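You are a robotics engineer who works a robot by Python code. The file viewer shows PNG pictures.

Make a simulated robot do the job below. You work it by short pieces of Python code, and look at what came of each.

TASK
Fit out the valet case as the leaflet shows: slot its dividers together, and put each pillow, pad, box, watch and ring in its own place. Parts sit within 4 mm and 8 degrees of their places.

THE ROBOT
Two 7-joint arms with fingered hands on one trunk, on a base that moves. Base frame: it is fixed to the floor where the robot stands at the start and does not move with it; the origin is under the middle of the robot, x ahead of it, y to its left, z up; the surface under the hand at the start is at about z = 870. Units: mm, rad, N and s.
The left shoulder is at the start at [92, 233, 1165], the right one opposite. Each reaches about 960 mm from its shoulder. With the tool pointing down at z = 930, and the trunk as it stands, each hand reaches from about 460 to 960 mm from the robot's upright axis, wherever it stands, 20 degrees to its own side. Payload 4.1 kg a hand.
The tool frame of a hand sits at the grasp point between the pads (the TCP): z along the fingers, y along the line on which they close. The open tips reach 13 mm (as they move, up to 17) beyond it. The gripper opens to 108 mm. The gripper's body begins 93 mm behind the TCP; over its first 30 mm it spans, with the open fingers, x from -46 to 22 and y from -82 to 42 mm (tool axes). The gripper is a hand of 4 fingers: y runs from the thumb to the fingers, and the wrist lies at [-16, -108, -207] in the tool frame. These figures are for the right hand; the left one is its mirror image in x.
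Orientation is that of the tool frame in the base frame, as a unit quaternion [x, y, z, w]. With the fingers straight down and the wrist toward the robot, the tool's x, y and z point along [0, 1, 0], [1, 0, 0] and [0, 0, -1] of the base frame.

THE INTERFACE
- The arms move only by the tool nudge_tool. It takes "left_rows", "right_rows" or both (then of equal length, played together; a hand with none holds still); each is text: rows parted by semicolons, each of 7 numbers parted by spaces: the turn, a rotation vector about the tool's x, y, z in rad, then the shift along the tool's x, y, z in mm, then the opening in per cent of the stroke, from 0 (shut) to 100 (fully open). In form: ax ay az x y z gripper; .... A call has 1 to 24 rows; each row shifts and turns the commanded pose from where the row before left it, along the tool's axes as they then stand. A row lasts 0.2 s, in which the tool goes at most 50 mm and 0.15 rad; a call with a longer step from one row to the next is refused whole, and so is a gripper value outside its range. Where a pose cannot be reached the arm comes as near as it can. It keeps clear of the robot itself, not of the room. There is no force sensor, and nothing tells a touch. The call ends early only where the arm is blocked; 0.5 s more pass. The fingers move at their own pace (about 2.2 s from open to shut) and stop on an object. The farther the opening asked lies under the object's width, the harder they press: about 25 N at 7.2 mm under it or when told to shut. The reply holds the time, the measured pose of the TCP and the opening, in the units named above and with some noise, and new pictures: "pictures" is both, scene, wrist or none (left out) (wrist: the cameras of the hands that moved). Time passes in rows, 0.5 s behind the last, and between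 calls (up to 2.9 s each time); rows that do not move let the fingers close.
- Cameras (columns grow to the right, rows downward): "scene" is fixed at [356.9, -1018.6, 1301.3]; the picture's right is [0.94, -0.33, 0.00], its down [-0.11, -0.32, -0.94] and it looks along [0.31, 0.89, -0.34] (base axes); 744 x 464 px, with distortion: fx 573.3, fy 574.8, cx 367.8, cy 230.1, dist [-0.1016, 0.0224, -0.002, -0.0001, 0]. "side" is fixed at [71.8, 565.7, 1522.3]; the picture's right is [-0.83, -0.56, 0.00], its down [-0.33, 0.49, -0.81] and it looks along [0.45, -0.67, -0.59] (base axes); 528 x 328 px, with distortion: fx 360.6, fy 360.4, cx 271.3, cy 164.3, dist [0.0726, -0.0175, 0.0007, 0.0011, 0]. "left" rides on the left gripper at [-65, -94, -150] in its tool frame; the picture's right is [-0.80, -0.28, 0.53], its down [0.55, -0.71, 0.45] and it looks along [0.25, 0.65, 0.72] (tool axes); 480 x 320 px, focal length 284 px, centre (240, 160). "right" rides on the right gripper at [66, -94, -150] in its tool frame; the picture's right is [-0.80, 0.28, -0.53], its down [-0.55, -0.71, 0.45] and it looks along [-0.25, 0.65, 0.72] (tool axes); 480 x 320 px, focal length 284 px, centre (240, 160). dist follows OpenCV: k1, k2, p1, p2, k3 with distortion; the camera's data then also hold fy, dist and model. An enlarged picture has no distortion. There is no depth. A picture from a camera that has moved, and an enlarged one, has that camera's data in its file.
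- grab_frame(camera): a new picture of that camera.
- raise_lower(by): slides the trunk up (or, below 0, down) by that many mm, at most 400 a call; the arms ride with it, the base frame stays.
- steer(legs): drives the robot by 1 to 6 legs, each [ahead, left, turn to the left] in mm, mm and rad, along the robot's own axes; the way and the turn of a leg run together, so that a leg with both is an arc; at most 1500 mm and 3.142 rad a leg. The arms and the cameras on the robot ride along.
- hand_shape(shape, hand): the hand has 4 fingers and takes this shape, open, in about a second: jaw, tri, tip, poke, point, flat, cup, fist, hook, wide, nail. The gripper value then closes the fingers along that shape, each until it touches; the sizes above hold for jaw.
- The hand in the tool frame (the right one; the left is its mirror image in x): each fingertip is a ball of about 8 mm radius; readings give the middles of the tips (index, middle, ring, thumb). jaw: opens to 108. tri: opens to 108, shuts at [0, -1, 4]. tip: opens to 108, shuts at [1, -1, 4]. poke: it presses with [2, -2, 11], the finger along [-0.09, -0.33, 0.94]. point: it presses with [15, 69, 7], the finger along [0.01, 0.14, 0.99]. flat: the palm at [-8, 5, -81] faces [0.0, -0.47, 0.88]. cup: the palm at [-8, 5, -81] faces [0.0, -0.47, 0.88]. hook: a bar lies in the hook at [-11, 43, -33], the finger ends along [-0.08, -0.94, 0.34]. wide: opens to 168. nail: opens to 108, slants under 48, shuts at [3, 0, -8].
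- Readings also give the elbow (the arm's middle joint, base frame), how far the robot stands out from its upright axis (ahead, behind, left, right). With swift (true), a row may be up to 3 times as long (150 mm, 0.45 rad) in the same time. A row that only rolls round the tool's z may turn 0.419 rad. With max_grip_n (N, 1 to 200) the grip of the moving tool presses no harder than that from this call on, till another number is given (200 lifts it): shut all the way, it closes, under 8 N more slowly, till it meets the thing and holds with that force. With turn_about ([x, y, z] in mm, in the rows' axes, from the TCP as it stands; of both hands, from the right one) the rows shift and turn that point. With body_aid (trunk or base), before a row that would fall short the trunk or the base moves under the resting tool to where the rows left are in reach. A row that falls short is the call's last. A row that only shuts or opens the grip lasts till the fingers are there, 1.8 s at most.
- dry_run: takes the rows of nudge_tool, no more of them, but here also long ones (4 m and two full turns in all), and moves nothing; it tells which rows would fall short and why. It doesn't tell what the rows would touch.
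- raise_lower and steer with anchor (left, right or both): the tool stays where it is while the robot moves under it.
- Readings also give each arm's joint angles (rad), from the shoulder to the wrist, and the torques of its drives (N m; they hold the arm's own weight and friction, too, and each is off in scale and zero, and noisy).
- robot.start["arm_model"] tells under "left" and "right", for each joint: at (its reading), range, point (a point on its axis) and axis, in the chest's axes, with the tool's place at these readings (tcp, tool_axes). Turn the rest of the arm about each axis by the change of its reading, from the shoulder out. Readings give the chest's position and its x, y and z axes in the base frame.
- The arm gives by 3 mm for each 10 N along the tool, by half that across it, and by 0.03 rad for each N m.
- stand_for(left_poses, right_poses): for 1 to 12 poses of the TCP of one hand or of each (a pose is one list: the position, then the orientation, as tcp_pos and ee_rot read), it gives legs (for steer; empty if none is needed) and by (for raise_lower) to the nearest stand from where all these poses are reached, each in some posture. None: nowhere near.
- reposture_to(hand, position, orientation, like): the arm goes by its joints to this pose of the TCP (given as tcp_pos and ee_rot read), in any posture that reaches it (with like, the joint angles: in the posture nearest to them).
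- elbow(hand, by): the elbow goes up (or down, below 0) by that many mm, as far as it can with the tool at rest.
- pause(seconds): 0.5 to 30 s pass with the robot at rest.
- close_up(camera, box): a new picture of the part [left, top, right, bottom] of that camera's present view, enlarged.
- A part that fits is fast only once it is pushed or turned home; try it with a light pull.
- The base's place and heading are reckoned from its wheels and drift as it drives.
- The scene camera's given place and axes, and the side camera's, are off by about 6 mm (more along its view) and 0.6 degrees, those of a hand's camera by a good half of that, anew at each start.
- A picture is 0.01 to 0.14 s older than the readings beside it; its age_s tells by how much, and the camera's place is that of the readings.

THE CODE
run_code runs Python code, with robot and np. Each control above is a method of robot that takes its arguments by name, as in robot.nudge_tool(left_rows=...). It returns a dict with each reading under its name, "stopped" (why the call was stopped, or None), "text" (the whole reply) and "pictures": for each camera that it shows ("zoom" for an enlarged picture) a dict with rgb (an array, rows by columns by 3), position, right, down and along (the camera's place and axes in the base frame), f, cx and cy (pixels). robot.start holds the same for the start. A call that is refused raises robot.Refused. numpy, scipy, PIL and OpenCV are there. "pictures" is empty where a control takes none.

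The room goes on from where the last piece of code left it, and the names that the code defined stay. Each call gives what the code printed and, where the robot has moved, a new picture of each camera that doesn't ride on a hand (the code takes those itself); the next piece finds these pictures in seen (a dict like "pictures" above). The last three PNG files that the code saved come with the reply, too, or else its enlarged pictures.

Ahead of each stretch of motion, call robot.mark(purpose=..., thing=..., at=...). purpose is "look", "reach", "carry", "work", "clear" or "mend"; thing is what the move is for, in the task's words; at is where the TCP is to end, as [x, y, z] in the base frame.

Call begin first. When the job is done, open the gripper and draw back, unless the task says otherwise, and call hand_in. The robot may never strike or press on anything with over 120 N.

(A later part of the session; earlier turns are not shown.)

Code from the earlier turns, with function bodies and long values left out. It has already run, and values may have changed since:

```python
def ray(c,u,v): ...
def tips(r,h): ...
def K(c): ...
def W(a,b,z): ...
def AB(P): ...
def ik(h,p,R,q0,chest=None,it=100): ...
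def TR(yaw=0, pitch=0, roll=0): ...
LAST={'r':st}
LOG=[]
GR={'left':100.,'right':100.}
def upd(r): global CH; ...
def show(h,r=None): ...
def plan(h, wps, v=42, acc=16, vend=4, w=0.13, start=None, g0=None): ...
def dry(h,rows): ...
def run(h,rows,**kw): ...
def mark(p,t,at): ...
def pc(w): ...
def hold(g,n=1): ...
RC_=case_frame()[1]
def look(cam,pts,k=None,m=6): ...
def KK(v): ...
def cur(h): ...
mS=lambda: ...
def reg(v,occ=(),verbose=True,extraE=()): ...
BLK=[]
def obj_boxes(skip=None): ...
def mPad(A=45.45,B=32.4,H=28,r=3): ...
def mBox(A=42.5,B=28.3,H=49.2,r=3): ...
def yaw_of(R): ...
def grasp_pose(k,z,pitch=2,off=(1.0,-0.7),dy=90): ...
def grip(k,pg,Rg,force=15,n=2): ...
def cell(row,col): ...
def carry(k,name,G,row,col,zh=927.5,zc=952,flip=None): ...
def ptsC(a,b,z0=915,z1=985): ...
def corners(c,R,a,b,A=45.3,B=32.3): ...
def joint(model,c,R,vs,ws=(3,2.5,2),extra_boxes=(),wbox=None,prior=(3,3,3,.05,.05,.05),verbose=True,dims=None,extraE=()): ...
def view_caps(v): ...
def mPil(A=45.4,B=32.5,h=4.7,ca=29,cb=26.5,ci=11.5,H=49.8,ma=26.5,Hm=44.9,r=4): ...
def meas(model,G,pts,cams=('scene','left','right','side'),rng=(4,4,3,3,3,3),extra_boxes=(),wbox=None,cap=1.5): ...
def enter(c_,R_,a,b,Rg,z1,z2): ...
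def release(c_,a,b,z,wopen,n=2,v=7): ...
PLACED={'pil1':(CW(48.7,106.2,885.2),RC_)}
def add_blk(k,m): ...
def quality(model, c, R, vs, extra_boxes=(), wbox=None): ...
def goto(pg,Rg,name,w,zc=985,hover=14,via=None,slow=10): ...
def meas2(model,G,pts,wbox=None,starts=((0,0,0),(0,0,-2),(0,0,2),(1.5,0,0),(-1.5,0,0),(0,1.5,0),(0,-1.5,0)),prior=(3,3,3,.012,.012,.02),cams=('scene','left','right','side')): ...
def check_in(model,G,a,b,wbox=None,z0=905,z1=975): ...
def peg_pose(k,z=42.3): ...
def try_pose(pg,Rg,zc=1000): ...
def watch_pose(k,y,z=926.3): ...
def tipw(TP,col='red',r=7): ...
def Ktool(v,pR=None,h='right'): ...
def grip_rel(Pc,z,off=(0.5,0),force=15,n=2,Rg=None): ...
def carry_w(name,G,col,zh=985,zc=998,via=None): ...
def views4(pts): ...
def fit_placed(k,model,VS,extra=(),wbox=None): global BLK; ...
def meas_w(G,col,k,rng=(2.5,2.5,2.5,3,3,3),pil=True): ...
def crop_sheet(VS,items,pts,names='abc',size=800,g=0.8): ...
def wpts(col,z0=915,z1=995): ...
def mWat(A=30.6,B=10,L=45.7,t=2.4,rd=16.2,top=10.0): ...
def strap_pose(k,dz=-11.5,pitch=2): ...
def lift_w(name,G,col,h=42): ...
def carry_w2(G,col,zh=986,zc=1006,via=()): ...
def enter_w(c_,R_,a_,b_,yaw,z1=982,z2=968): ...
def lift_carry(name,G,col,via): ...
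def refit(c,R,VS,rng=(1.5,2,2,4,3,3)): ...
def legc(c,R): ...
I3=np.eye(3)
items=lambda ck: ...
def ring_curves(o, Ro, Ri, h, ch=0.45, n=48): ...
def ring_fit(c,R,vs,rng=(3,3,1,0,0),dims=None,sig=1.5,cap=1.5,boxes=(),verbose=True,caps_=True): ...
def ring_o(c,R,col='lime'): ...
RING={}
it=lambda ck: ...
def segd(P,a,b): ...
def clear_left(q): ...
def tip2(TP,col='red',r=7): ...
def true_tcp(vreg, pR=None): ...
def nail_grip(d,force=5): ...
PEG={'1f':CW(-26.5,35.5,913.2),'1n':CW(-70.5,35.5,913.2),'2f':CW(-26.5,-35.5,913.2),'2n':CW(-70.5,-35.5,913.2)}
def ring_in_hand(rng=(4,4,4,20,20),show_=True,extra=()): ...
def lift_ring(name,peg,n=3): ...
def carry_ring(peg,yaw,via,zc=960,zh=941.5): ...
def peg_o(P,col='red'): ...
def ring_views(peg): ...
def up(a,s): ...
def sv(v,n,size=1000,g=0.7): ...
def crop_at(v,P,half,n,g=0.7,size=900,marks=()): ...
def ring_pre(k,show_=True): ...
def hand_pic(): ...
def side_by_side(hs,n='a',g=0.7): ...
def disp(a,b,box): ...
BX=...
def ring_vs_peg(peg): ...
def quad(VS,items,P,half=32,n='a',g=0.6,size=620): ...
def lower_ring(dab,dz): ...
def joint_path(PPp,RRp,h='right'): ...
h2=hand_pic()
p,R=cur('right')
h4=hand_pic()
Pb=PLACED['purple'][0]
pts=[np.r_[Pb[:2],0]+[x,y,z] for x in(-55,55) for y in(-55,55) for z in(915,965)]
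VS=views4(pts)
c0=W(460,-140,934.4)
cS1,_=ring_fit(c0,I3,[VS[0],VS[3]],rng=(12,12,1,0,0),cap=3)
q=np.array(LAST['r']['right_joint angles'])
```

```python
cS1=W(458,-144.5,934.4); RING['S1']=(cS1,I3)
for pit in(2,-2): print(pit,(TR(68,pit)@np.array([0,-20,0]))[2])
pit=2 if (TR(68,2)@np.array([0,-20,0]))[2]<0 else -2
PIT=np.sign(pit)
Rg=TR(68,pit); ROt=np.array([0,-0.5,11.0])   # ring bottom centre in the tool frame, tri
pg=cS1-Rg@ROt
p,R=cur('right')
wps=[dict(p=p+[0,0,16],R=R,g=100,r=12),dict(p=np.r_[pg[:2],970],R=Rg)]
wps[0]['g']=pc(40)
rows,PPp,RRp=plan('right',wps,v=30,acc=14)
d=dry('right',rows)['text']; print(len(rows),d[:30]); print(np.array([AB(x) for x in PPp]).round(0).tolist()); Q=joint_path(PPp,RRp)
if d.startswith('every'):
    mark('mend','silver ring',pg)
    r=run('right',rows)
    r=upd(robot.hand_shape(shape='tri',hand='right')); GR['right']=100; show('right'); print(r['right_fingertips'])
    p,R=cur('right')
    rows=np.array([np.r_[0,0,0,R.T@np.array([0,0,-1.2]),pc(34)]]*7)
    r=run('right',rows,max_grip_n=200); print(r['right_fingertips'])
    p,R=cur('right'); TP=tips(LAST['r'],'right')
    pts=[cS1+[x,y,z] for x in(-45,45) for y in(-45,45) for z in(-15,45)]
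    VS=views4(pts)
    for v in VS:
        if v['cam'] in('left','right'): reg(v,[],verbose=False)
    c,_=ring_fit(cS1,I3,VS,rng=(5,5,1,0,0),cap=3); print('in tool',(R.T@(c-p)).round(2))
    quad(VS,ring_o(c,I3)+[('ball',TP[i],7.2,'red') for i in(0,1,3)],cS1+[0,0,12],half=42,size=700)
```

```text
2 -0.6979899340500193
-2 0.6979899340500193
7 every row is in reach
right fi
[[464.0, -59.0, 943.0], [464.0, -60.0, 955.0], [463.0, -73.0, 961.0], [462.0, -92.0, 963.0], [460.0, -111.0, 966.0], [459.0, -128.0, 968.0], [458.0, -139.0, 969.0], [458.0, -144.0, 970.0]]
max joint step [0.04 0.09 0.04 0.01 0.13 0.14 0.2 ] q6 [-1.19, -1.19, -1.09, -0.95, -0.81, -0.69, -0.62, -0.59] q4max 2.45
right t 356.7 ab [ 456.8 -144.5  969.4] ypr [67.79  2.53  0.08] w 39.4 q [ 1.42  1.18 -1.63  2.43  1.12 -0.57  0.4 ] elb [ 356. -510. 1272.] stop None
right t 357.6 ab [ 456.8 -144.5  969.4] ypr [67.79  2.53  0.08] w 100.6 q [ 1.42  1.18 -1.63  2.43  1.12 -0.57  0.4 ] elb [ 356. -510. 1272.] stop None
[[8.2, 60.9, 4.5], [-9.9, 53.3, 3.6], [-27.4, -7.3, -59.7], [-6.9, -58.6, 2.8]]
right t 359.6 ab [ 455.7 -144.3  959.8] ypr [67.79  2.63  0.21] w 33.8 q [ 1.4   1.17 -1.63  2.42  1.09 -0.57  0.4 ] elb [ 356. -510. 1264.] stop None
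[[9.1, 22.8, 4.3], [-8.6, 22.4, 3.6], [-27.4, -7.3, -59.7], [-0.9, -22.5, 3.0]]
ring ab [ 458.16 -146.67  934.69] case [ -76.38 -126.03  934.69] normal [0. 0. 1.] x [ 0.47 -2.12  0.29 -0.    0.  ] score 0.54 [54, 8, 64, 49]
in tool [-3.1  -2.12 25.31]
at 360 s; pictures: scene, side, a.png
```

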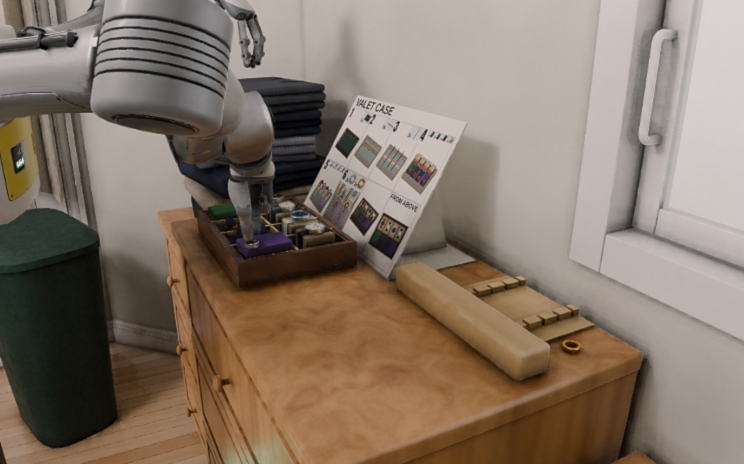

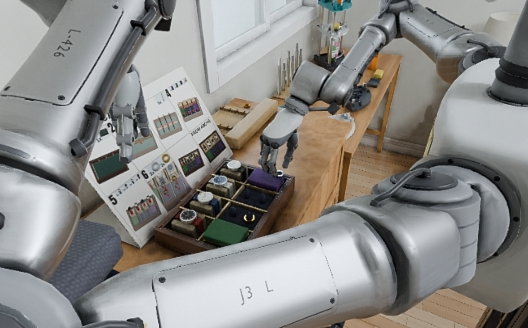

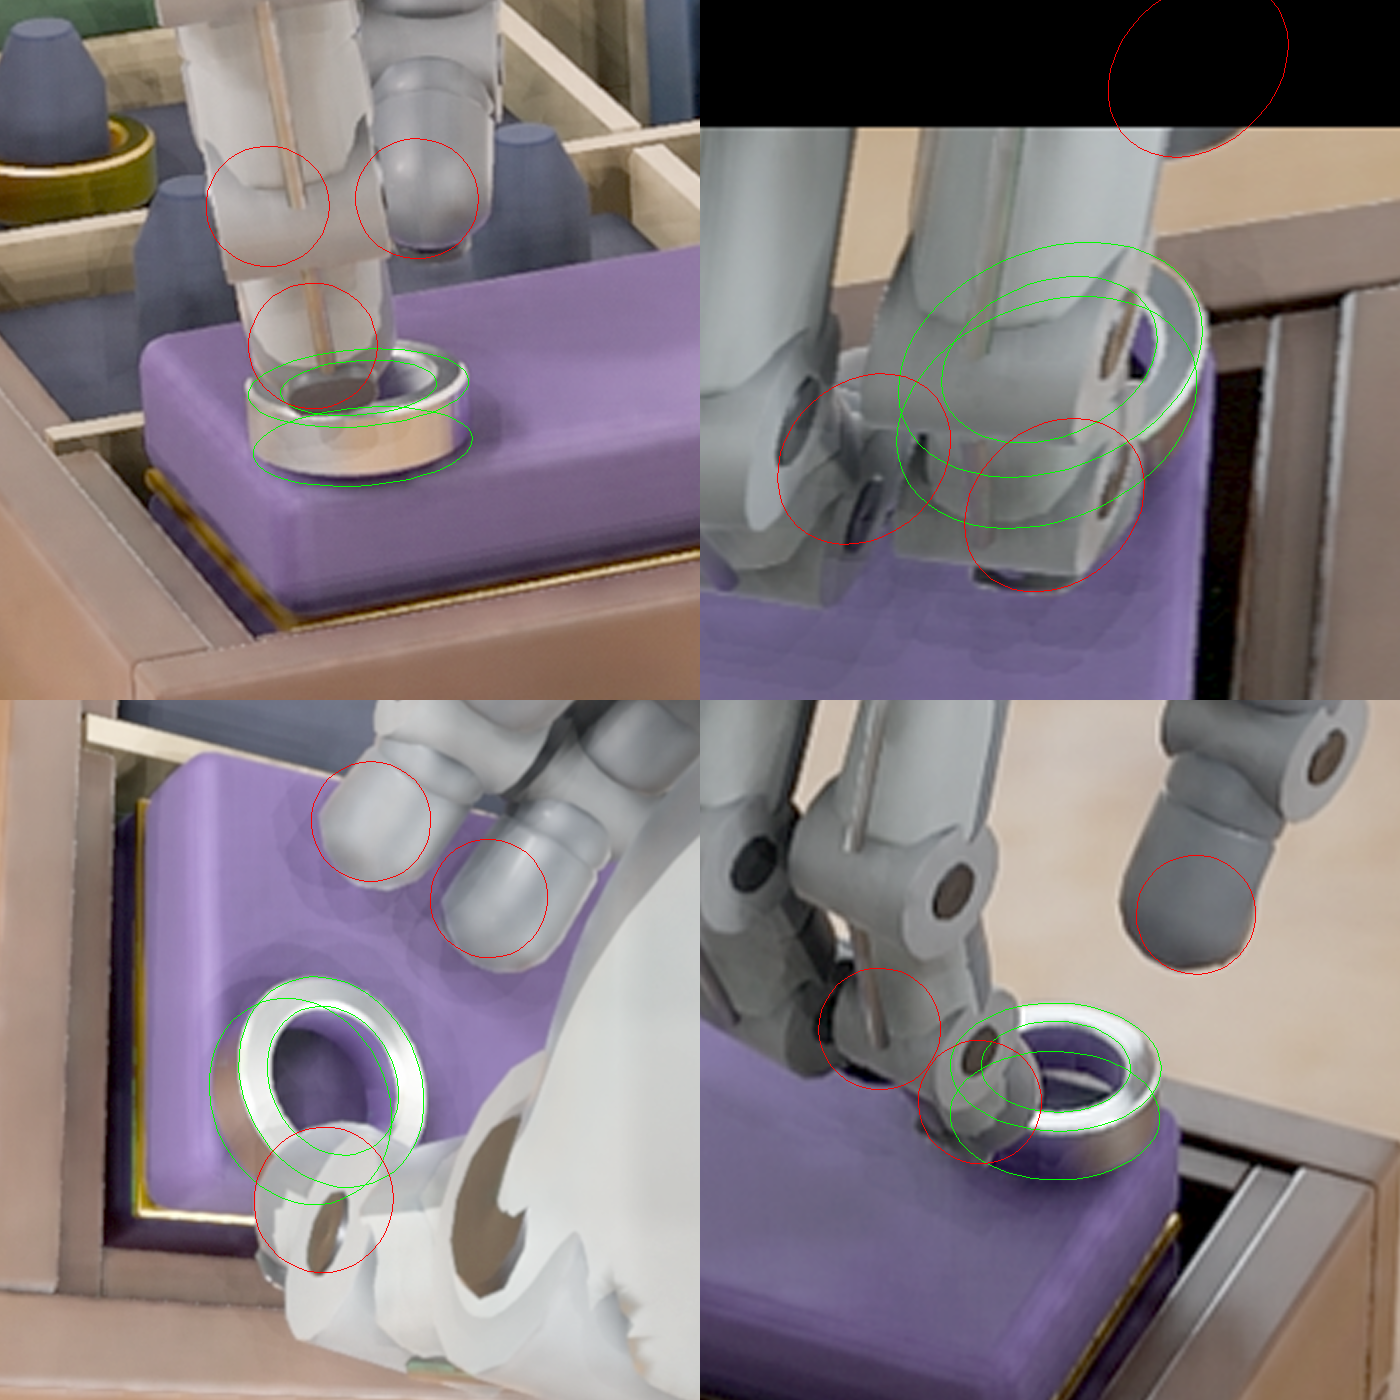

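```python
cS1=c.copy(); RING['S1']=(cS1,I3)
p,R=cur('right'); dxy=R@np.array([-2.0,-2.3,0]); dxy[2]=0
rows,_,_=plan('right',[dict(p=p+dxy+[0,0,-4],R=R,v=4,r=2,g=pc(38)),dict(p=p+dxy+[0,0,-13.2],v=4)],vend=1.5)
r=run('right',rows); print(r['right_fingertips'])
def tri_check(c0,half=36):
    p,R=cur('right'); TP=tips(LAST['r'],'right')
    pts=[c0+[x,y,z] for x in(-40,40) for y in(-40,40) for z in(-15,35)]
    VS=[look('scene',pts),look('side',pts),Ktool(look('right',pts,k=5))]
    c,_=ring_fit(c0,I3,VS[2:],rng=(5,5,0.01,0,0),cap=3); print('in tool',(R.T@(c-p)).round(2))
    quad(VS,ring_o(c0,I3)+[('ball',TP[i],7.2,'red') for i in(0,1,3)],c0+[0,0,6],half=half,size=700)
    return VS
VS=tri_check(cS1)
```

```text
right t 360.9 ab [ 458.4 -146.2  946.5] ypr [67.79  2.4   0.18] w 37.6 q [ 1.37  1.16 -1.63  2.4   1.06 -0.56  0.4 ] elb [ 357. -509. 1254.] stop None
[[8.6, 25.6, 4.1], [-9.2, 25.7, 4.2], [-27.4, -7.3, -59.7], [-2.1, -26.6, 2.8]]
ring ab [ 457.81 -146.13  934.68] case [ -76.72 -125.49  934.68] normal [-0. -0.  1.] x [-0.42  0.48 -0.01  0.   -0.  ] score 0.52 [107]
in tool [ 0.78 -0.47 11.79]
at 361 s; pictures: scene, side, a.png
```

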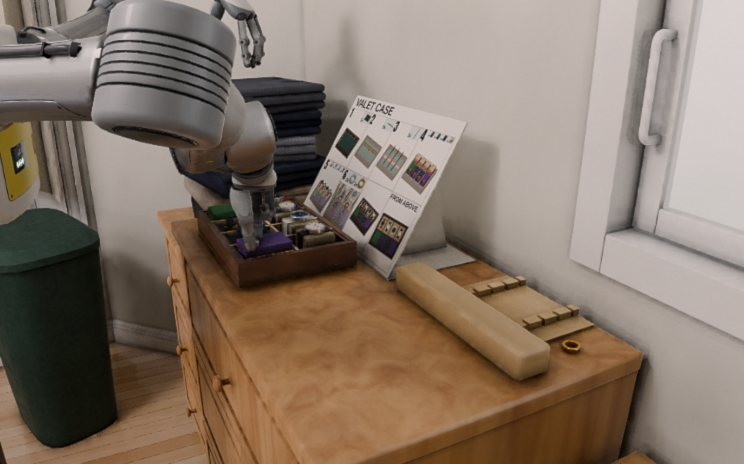

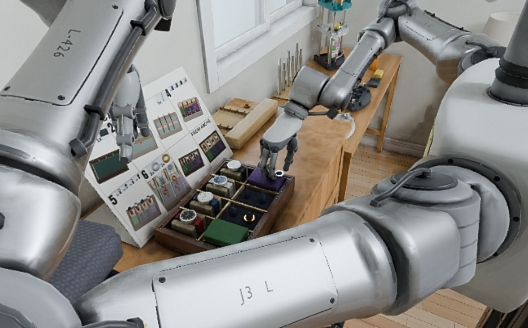

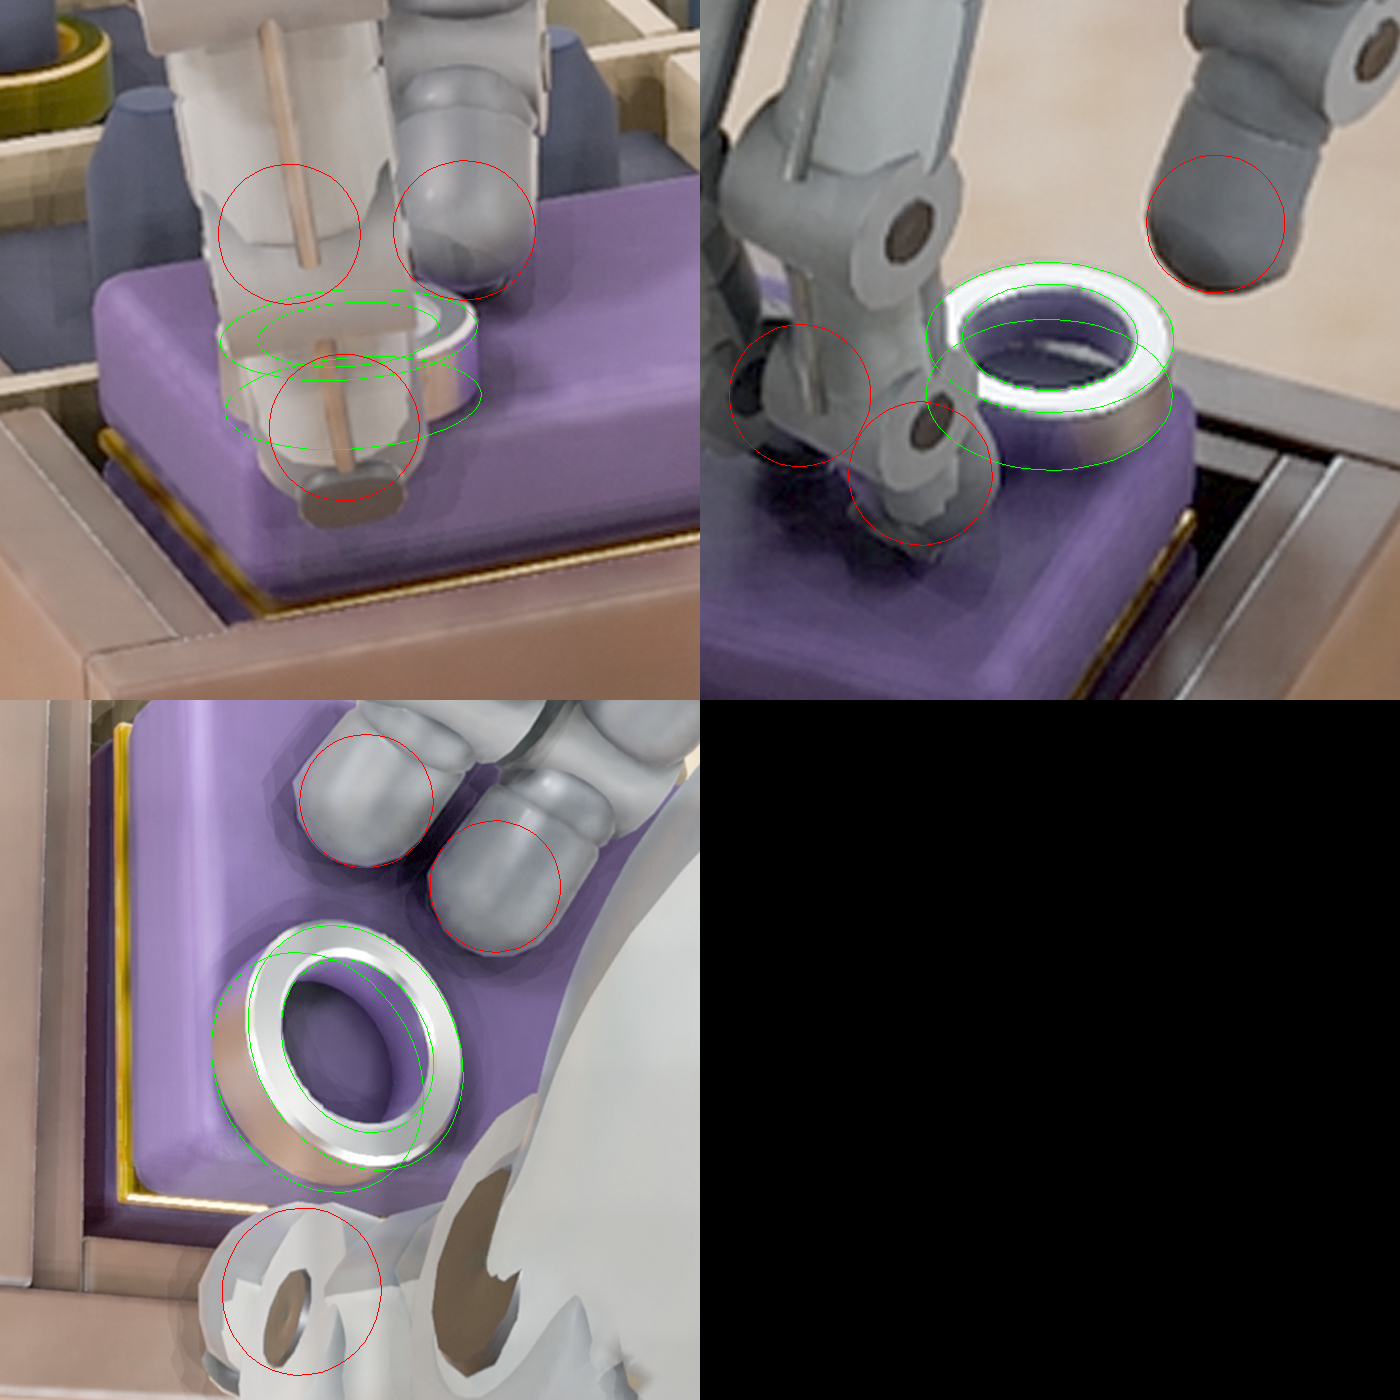

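```python
p,R=cur('right')
rows=np.vstack([np.r_[0,0,0,R.T@np.array([0,0,-0.8]),GR['right']],hold(0,2)])
r=run('right',rows,max_grip_n=4); print(r['right_fingertips'])
HBOX=[176,140,296,266]
h1=hand_pic()
p,R=cur('right'); mark('carry','silver ring',PEG['2n']+[0,0,20])
r=run('right',np.array([np.r_[0,0,0,R.T@np.array([0,0,5.]),0]]*2)); print(r['right_fingertips'])
h2=hand_pic()
side_by_side([h1,h2])
p,R=cur('right'); 
for h in(h1,h2):
    pp,RR=h['pR']; c,Rr=ring_fit(pp+RR@np.array([0,0.5,11.3]),RR@np.diag([1,-1,-1.]),[h],rng=(3,3,0.5,14,14),cap=3,verbose=False); print('in tool',(RR.T@(c-pp)).round(2),(RR.T@Rr[:,2]).round(3))
pts=[p+[x,y,z] for x in(-45,45) for y in(-45,45) for z in(-35,25)]
VS=[look('scene',pts),look('side',pts)]
quad(VS,[],p-[0,0,10],half=35,size=700,g=0.8,n='b')
```

```text
right t 362.6 ab [ 457.9 -148.5  944.3] ypr [67.79  2.65  0.09] w 20.2 q [ 1.36  1.16 -1.64  2.4   1.06 -0.56  0.4 ] elb [ 359. -510. 1256.] stop None
[[10.0, 16.3, 4.4], [-9.2, 15.8, 4.6], [-27.2, -7.7, -63.3], [-0.6, -18.6, 2.6]]
right t 363.5 ab [ 456.4 -147.1  955.9] ypr [67.79  2.52  0.19] w 20.2 q [ 1.39  1.18 -1.63  2.41  1.09 -0.56  0.39] elb [ 358. -509. 1261.] stop None
[[10.3, 14.5, 4.2], [-9.2, 15.8, 4.6], [-26.5, -7.7, -66.7], [-0.6, -18.6, 2.6]]
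in tool [ 1.12 -1.74 11.64] [ 0.024  0.101 -0.995]
in tool [ 1.32 -1.91 11.69] [-0.061  0.076 -0.995]
at 363 s; pictures: scene, side, a.png, b.png
```

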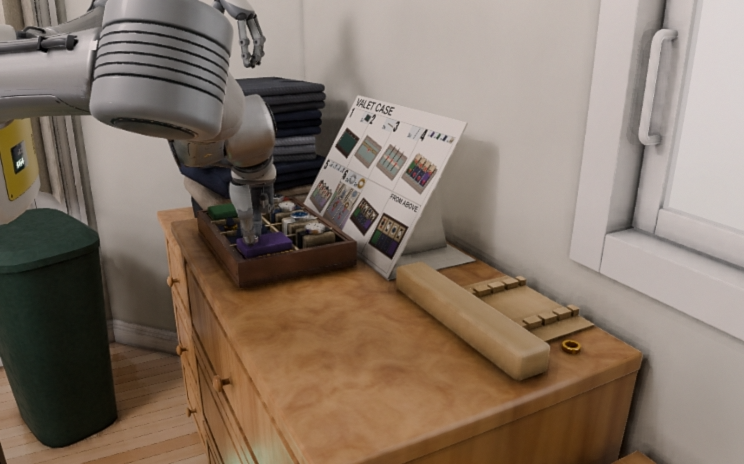

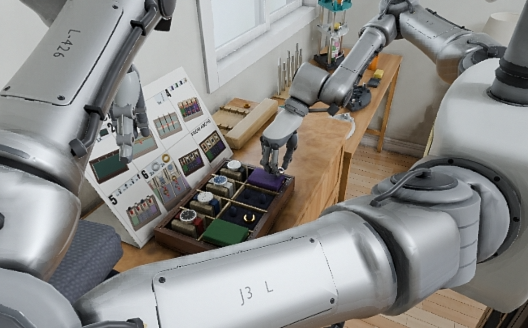

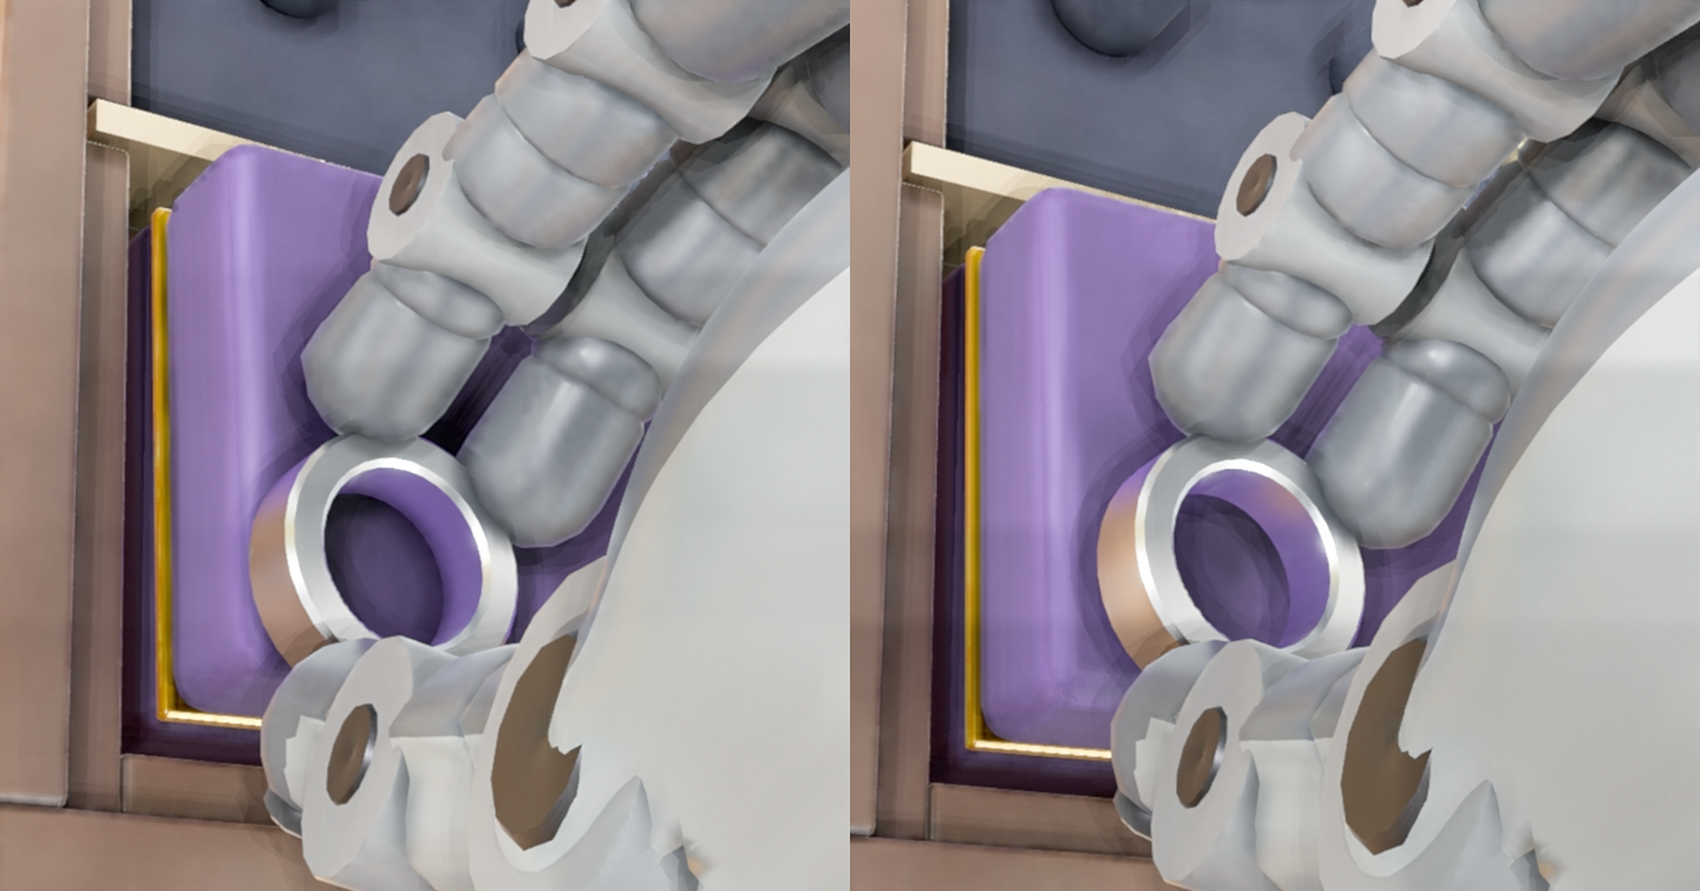

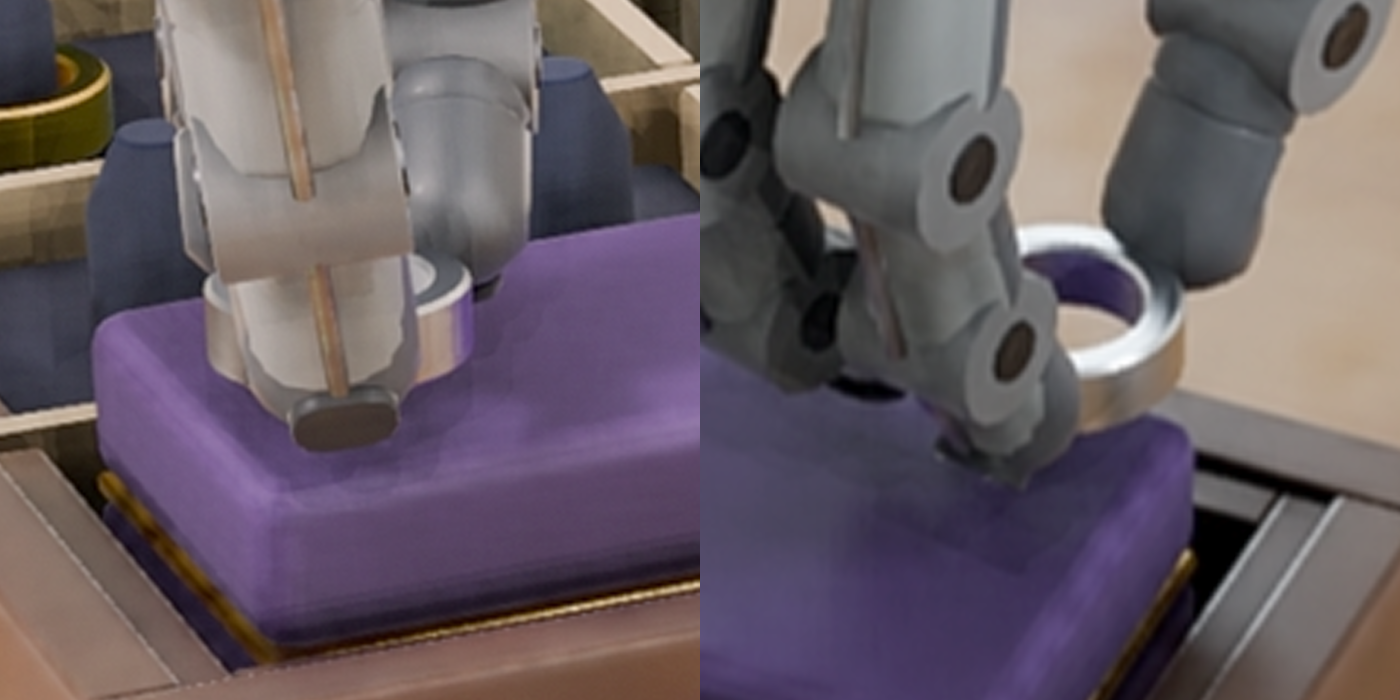

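```python
RO=np.array([1.2,-1.8,11.7])
p,R=cur('right'); pT=PEG['2n']+[0,0,28.5]-R@RO
rows,PPp,RRp=plan('right',[dict(p=np.r_[pT[:2],p[2]+2],R=R,r=8),dict(p=pT,v=6)],v=28,acc=12)
d=dry('right',rows)['text']; print(len(rows),d[:22],np.array([AB(x) for x in PPp]).round(0).tolist())
r=run('right',rows); print(r['right_fingertips'])
h4=hand_pic()
BXt={'ring':(200,350,440,520),'index':(255,230,420,350),'middle':(420,290,560,420),'thumb':(220,550,400,700)}
print({k:disp(h2,h4,bx).tolist() for k,bx in BXt.items()})
if LAST['r']['right_grip_width']>12:
    c,Rr,VS=ring_vs_peg('2n')
    quad(VS,ring_o(c,Rr)+peg_o(PEG['2n']),PEG['2n']+[0,0,22])
```

```text
6 every row is in reach
 [[458.0, -147.0, 955.0], [458.0, -136.0, 955.0], [460.0, -114.0, 956.0], [462.0, -88.0, 956.0], [463.0, -70.0, 957.0], [464.0, -59.0, 957.0], [465.0, -55.0, 953.0]]
right t 365.1 ab [463.6 -54.9 953.9] ypr [67.79  2.28  0.28] w 20.2 q [ 1.37  0.92 -1.55  2.35  0.94 -0.71  0.62] elb [ 414. -442. 1224.] stop None
[[10.3, 14.5, 4.2], [-9.2, 15.8, 4.6], [-26.5, -7.7, -66.7], [-0.6, -18.6, 2.6]]
{'ring': [-0.07, 0.16, 0.95], 'index': [-0.16, 0.1, 0.6], 'middle': [0.07, 0.17, 0.78], 'thumb': [0.02, -0.05, 0.96]}
ring ab [463.48 -54.8  942.74] case [-69.96 -34.23 942.74] normal [-0.017 -0.019  1.   ] x [0.59 1.31 1.08 0.84 0.74] score 0.59 [42, 20, 65, 44]
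ring-peg (case axes) [ 0.54  1.27 29.54]
at 365 s; pictures: scene, side, a.png
```

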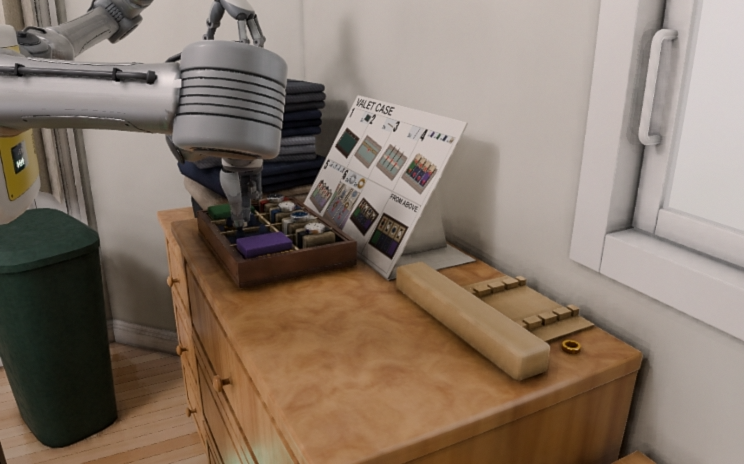

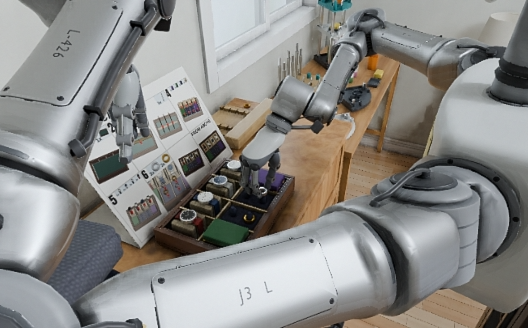

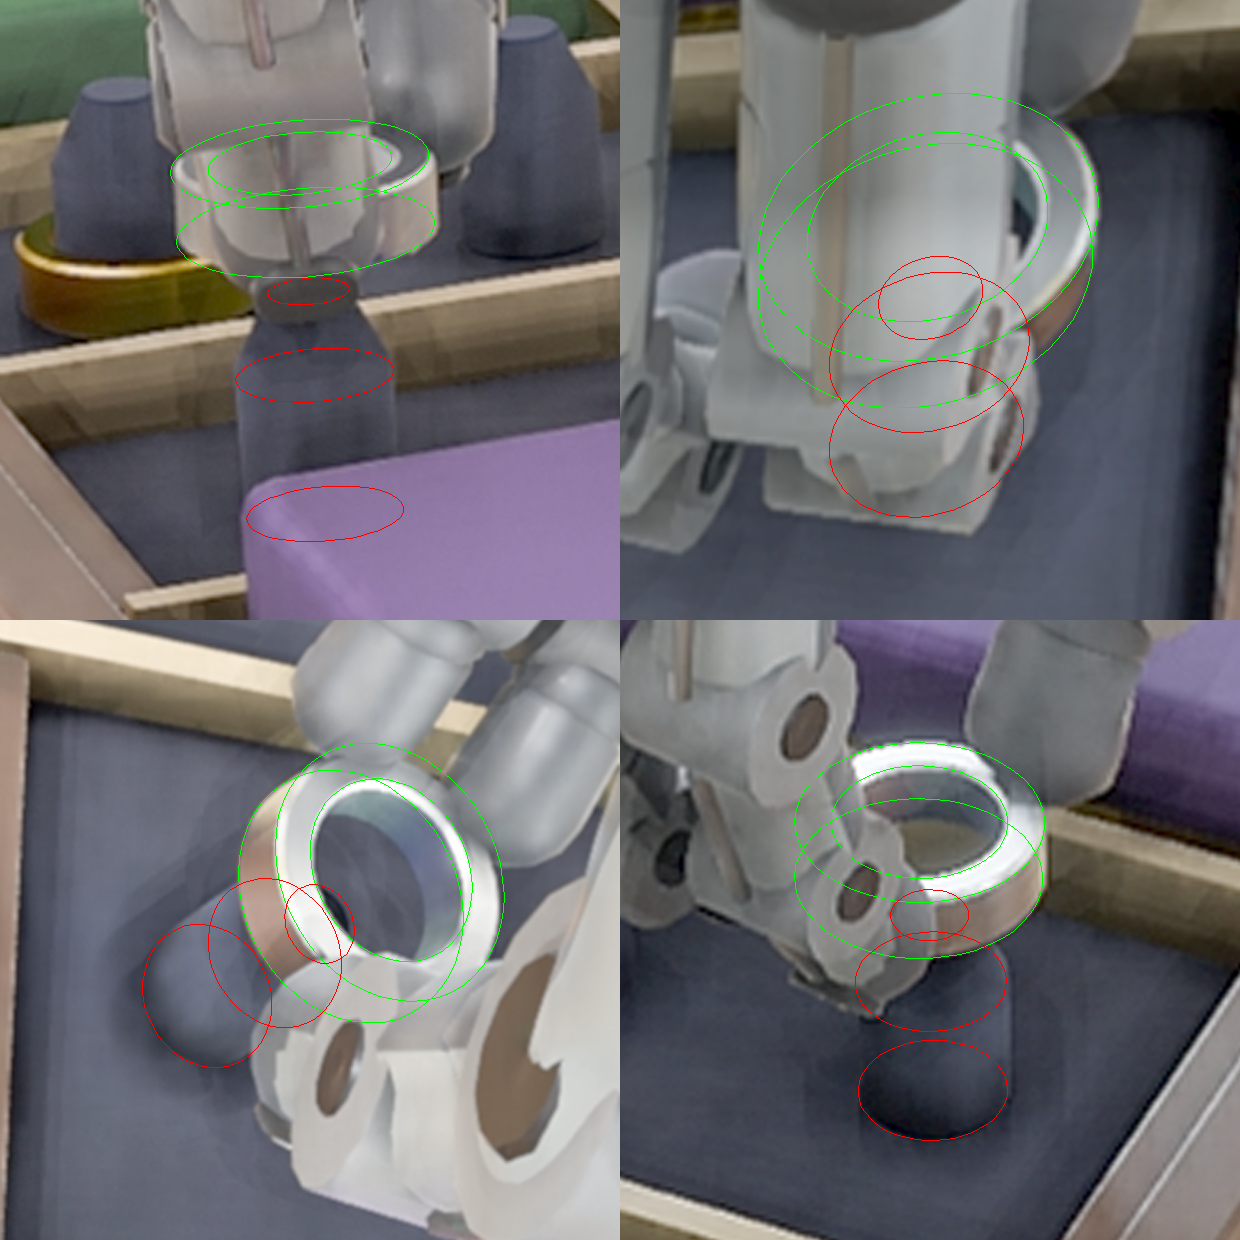

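```python
r=lower_ring([-0.7,-1.2],19.5)
h5=hand_pic(); dd_={k:disp(h4,h5,bx).tolist() for k,bx in BXt.items()}; print(dd_)
VS,_=ring_views('2n')
quad(VS,peg_o(PEG['2n']),PEG['2n']+[0,0,15],half=40)
```

```text
right t 366.3 ab [463.  -56.4 933.9] ypr [67.79  2.28  0.28] w 20.2 q [ 1.32  0.9  -1.56  2.34  0.89 -0.71  0.62] elb [ 414. -444. 1207.] stop None
[[10.3, 14.5, 4.2], [-9.2, 15.8, 4.6], [-26.5, -7.7, -66.7], [-0.6, -18.6, 2.6]]
{'ring': [-0.2, 0.07, 0.71], 'index': [-0.07, -0.1, 0.54], 'middle': [-0.02, -0.06, 0.79], 'thumb': [-0.01, -0.0, 0.94]}
at 366 s; pictures: scene, side, a.png
```

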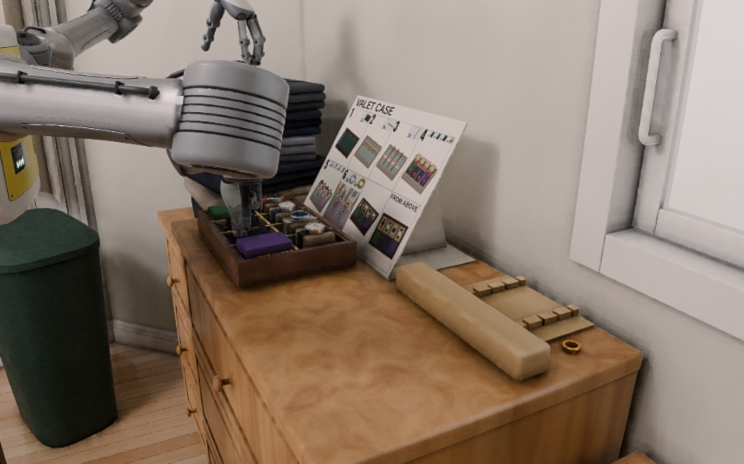

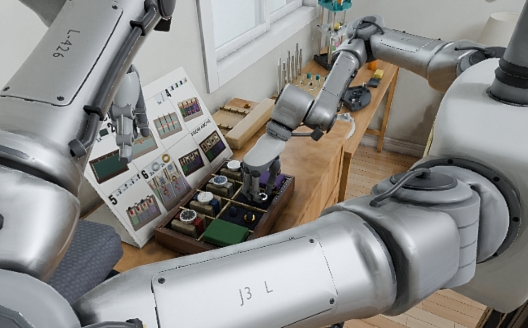

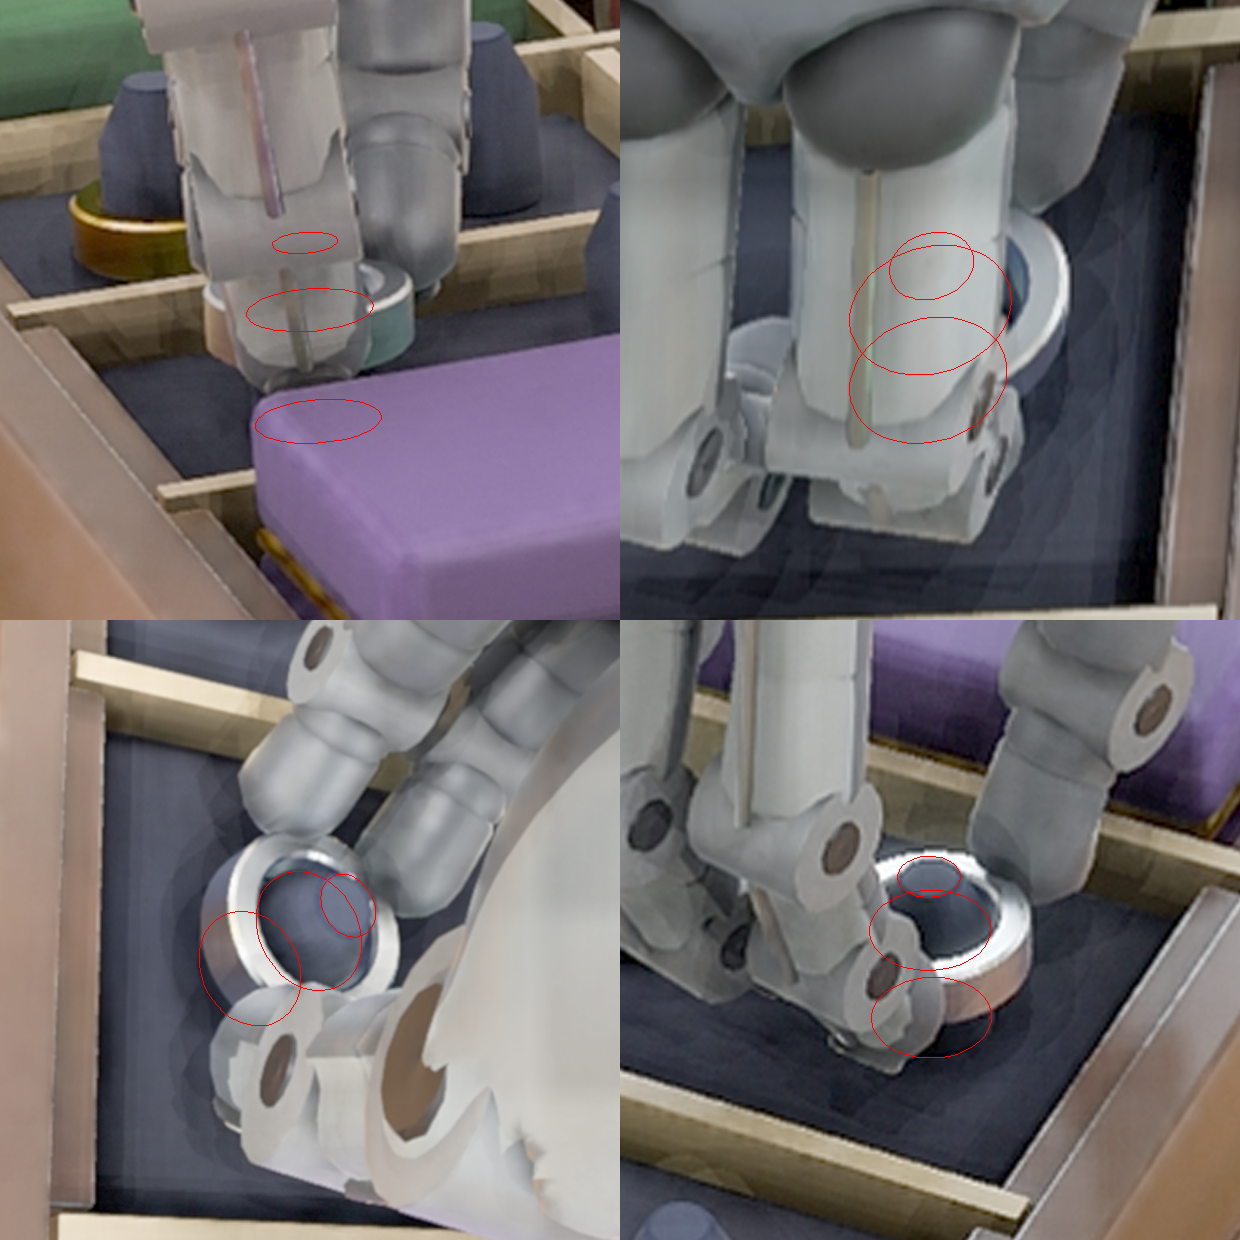

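```python
p,R=cur('right'); ROt=np.array([0.3,0.0,11.5])
for yaw in(-10,0,15,30):
    Rg=TR(yaw,1.5); ph=RING['G1'][0]-Rg@ROt+[0,0,16]
    wps=[dict(p=np.r_[p[:2],974],R=R,g=pc(30),r=18,v=20),dict(p=W(500,-250,972),R=TR(50+yaw/3,2),g=pc(38),r=80),dict(p=np.r_[ph[:2],955],R=Rg,r=40),dict(p=ph,v=18)]
    rows,PPp,RRp=plan('right',wps,v=46,acc=14,g0=pc(30))
    d=dry('right',rows)['text']; print(yaw,len(rows),d[:200].replace('\n',' | ')); Q=joint_path(PPp,RRp); print(Q[-1].round(2))
print(np.array([AB(x) for x in PPp]).round(0).tolist())
c0=RING['G1'][0]; pts=[c0+[x,y,z] for x in(-90,90) for y in(-90,90) for z in(0,30)]
v=look('scene',pts,k=4); sv(v,'a',1100,0.9)
ck=KK(v)
```

```text
-10 21 every row is in reach | right fingertips at the last pose, as now bent (base frame): [[871.0, -441.0, 898.0], [871.0, -460.0, 898.0], [846.0, -477.0, 968.0], [837.0, -451.0, 898.0]]
max joint step [0.04 0.1  0.01 0.17 0.06 0.03 0.04] q6 [-0.7, -0.7, -0.7, -0.7, -0.68, -0.66, -0.63, -0.6, -0.58, -0.58, -0.58, -0.58, -0.58, -0.59, -0.61, -0.62, -0.64, -0.65, -0.64, -0.62, -0.6, -0.59] q4max 2.39
[ 1.27  0.91 -1.54  0.92  1.47 -0.59  0.45]
0 21 every row is in reach | right fingertips at the last pose, as now bent (base frame): [[870.0, -438.0, 898.0], [872.0, -457.0, 898.0], [851.0, -478.0, 969.0], [838.0, -454.0, 898.0]]
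max joint step [0.04 0.1  0.02 0.18 0.07 0.04 0.06] q6 [-0.7, -0.7, -0.7, -0.69, -0.67, -0.64, -0.6, -0.57, -0.55, -0.54, -0.53, -0.53, -0.53, -0.54, -0.56, -0.58, -0.61, -0.63, -0.65, -0.64, -0.62, -0.62] q4max 2.38
[ 1.28  0.87 -1.49  0.8   1.75 -0.62  0.01]
15 21 every row is in reach | right fingertips at the last pose, as now bent (base frame): [[866.0, -435.0, 898.0], [874.0, -453.0, 898.0], [859.0, -479.0, 968.0], [839.0, -459.0, 898.0]]
max joint step [0.09 0.14 0.53 0.22 0.44 0.13 0.12] q6 [-0.7, -0.7, -0.7, -0.69, -0.65, -0.61, -0.57, -0.53, -0.51, -0.5, -0.51, -0.52, -0.54, -0.57, -0.61, -0.67, -0.73, -0.79, -0.85, -0.98, -0.94, -0.93] q4max 2.37
[ 1.16  0.74 -0.83  0.55  1.56 -0.93 -0.56]
30 21 right hand would fall short: row 17, 18, 19 (row 17: the arm is stretched; short by 9.0 mm and 0.017 rad; no clear posture reaches the last pose from here; it does with the base 100.0 mm ahead and 0.0
max joint step [0.04 0.22 0.65 0.4  0.57 0.2  0.17] q6 [-0.7, -0.7, -0.7, -0.68, -0.64, -0.58, -0.54, -0.51, -0.51, -0.52, -0.55, -0.59, -0.64, -0.7, -0.78, -0.87, -0.99, -1.19, -1.18, -1.16, -1.14, -1.14] q4max 2.37
[ 1.25  0.64 -0.66  0.26  1.59 -1.14 -1.03]
[[464.0, -56.0, 934.0], [464.0, -56.0, 946.0], [464.0, -57.0, 965.0], [468.0, -77.0, 974.0], [474.0, -111.0, 973.0], [482.0, -155.0, 973.0], [492.0, -198.0, 972.0], [507.0, -240.0, 972.0], [528.0, -278.0, 970.0], [556.0, -313.0, 969.0], [585.0, -346.0, 967.0], [614.0, -379.0, 965.0], [644.0, -412.0, 963.0], [673.0, -446.0, 962.0], [702.0, -479.0, 960.0], [731.0, -511.0, 958.0], [754.0, -537.0, 957.0], [771.0, -556.0, 952.0], [780.0, -566.0, 941.0], [782.0, -568.0, 924.0], [782.0, -568.0, 908.0], [782.0, -568.0, 900.0]]
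at 366 s; pictures: scene, side, a.png
```

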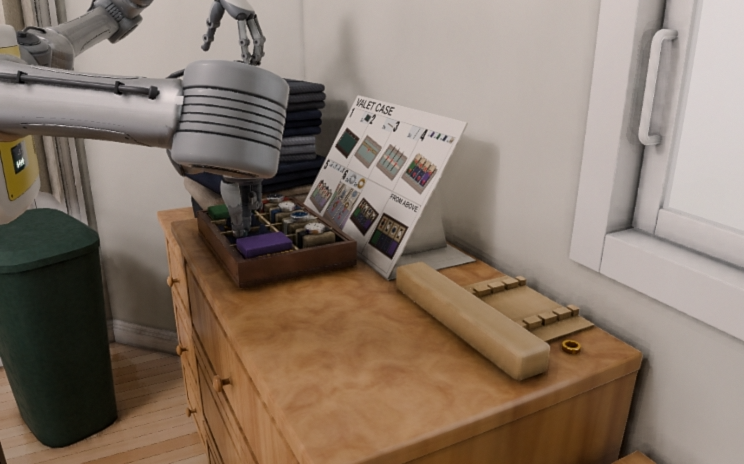

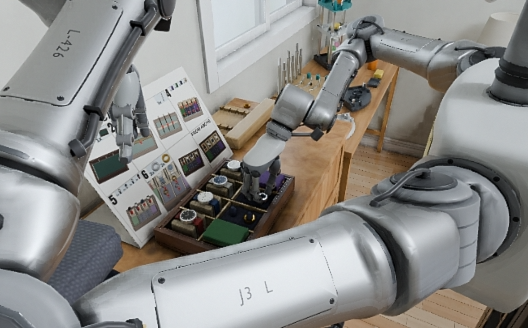

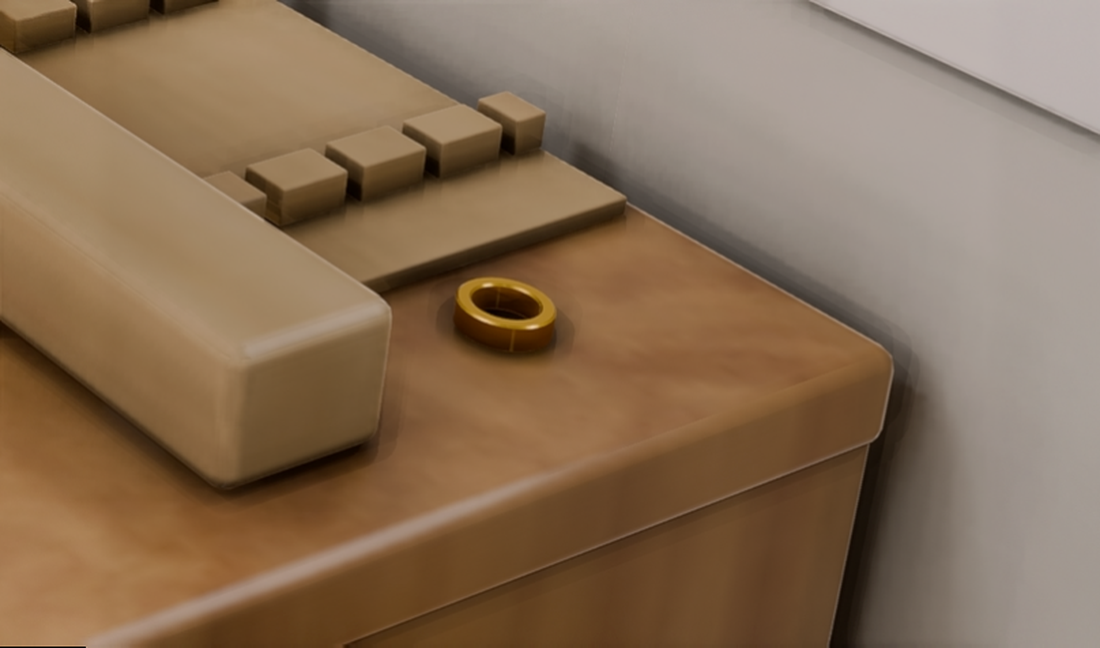

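```python
g=robot.grab_frame(camera='scene')['pictures']['scene']; g['cam']='scene'; ks=K(g)
for uv in[(648,135),(655,143),(660,35),(575,258),(640,270)]:
    d=ray(ks,*uv); o=ks['position']; da=AB(o+d)-AB(o)
    print(uv,[ (AB(o)+da*(a_-AB(o)[0])/da[0]).round(0).tolist() for a_ in(850,880,910)])
p,R=cur('right'); Rg=TR(-10,1.5); ph=RING['G1'][0]-Rg@ROt+[0,0,16]
wps=[dict(p=np.r_[p[:2],974],R=R,g=pc(30),r=18,v=20),dict(p=W(500,-250,972),R=TR(46,2),g=pc(38),r=80),dict(p=np.r_[ph[:2],950],R=Rg,r=40),dict(p=ph,v=18)]
rows,PPp,RRp=plan('right',wps,v=46,acc=14,g0=pc(30))
print(dry('right',rows)['text'][:22])
mark('clear','silver ring',np.r_[p[:2],974])
r=run('right',hold(pc(30),2)); print(r['right_fingertips'])
VS,_=ring_views('2n'); c,Rr=ring_fit(PEG['2n']+[0,0,1],I3,VS,rng=(2,2,5,10,10),cap=3)
quad(VS,ring_o(c,Rr)+peg_o(PEG['2n']),PEG['2n']+[0,0,10],half=40)
```

```text
(648, 135) [[850.0, -574.0, 1165.0], [880.0, -551.0, 1159.0], [910.0, -529.0, 1153.0]]
(655, 143) [[850.0, -585.0, 1157.0], [880.0, -563.0, 1151.0], [910.0, -542.0, 1144.0]]
(660, 35) [[850.0, -566.0, 1282.0], [880.0, -544.0, 1282.0], [910.0, -522.0, 1281.0]]
(575, 258) [[850.0, -488.0, 968.0], [880.0, -462.0, 952.0], [910.0, -436.0, 937.0]]
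(640, 270) [[850.0, -596.0, 991.0], [880.0, -575.0, 977.0], [910.0, -554.0, 963.0]]
every row is in reach

right t 367.8 ab [463.  -56.5 934.2] ypr [67.79  2.28  0.28] w 28.1 q [ 1.32  0.9  -1.56  2.34  0.89 -0.71  0.62] elb [ 414. -444. 1207.] stop None
[[9.7, 22.2, 4.5], [-8.8, 22.5, 4.0], [-27.4, -8.1, -60.1], [-0.9, -23.1, 4.1]]
ring ab [463.14 -57.26 913.59] case [-70.33 -36.69 913.59] normal [-0.037  0.087  0.996] x [ 0.15 -0.83 -0.62 -4.59 -2.89] score 0.56 [20, 24, 44, 38]
at 368 s; pictures: scene, side, a.png
```

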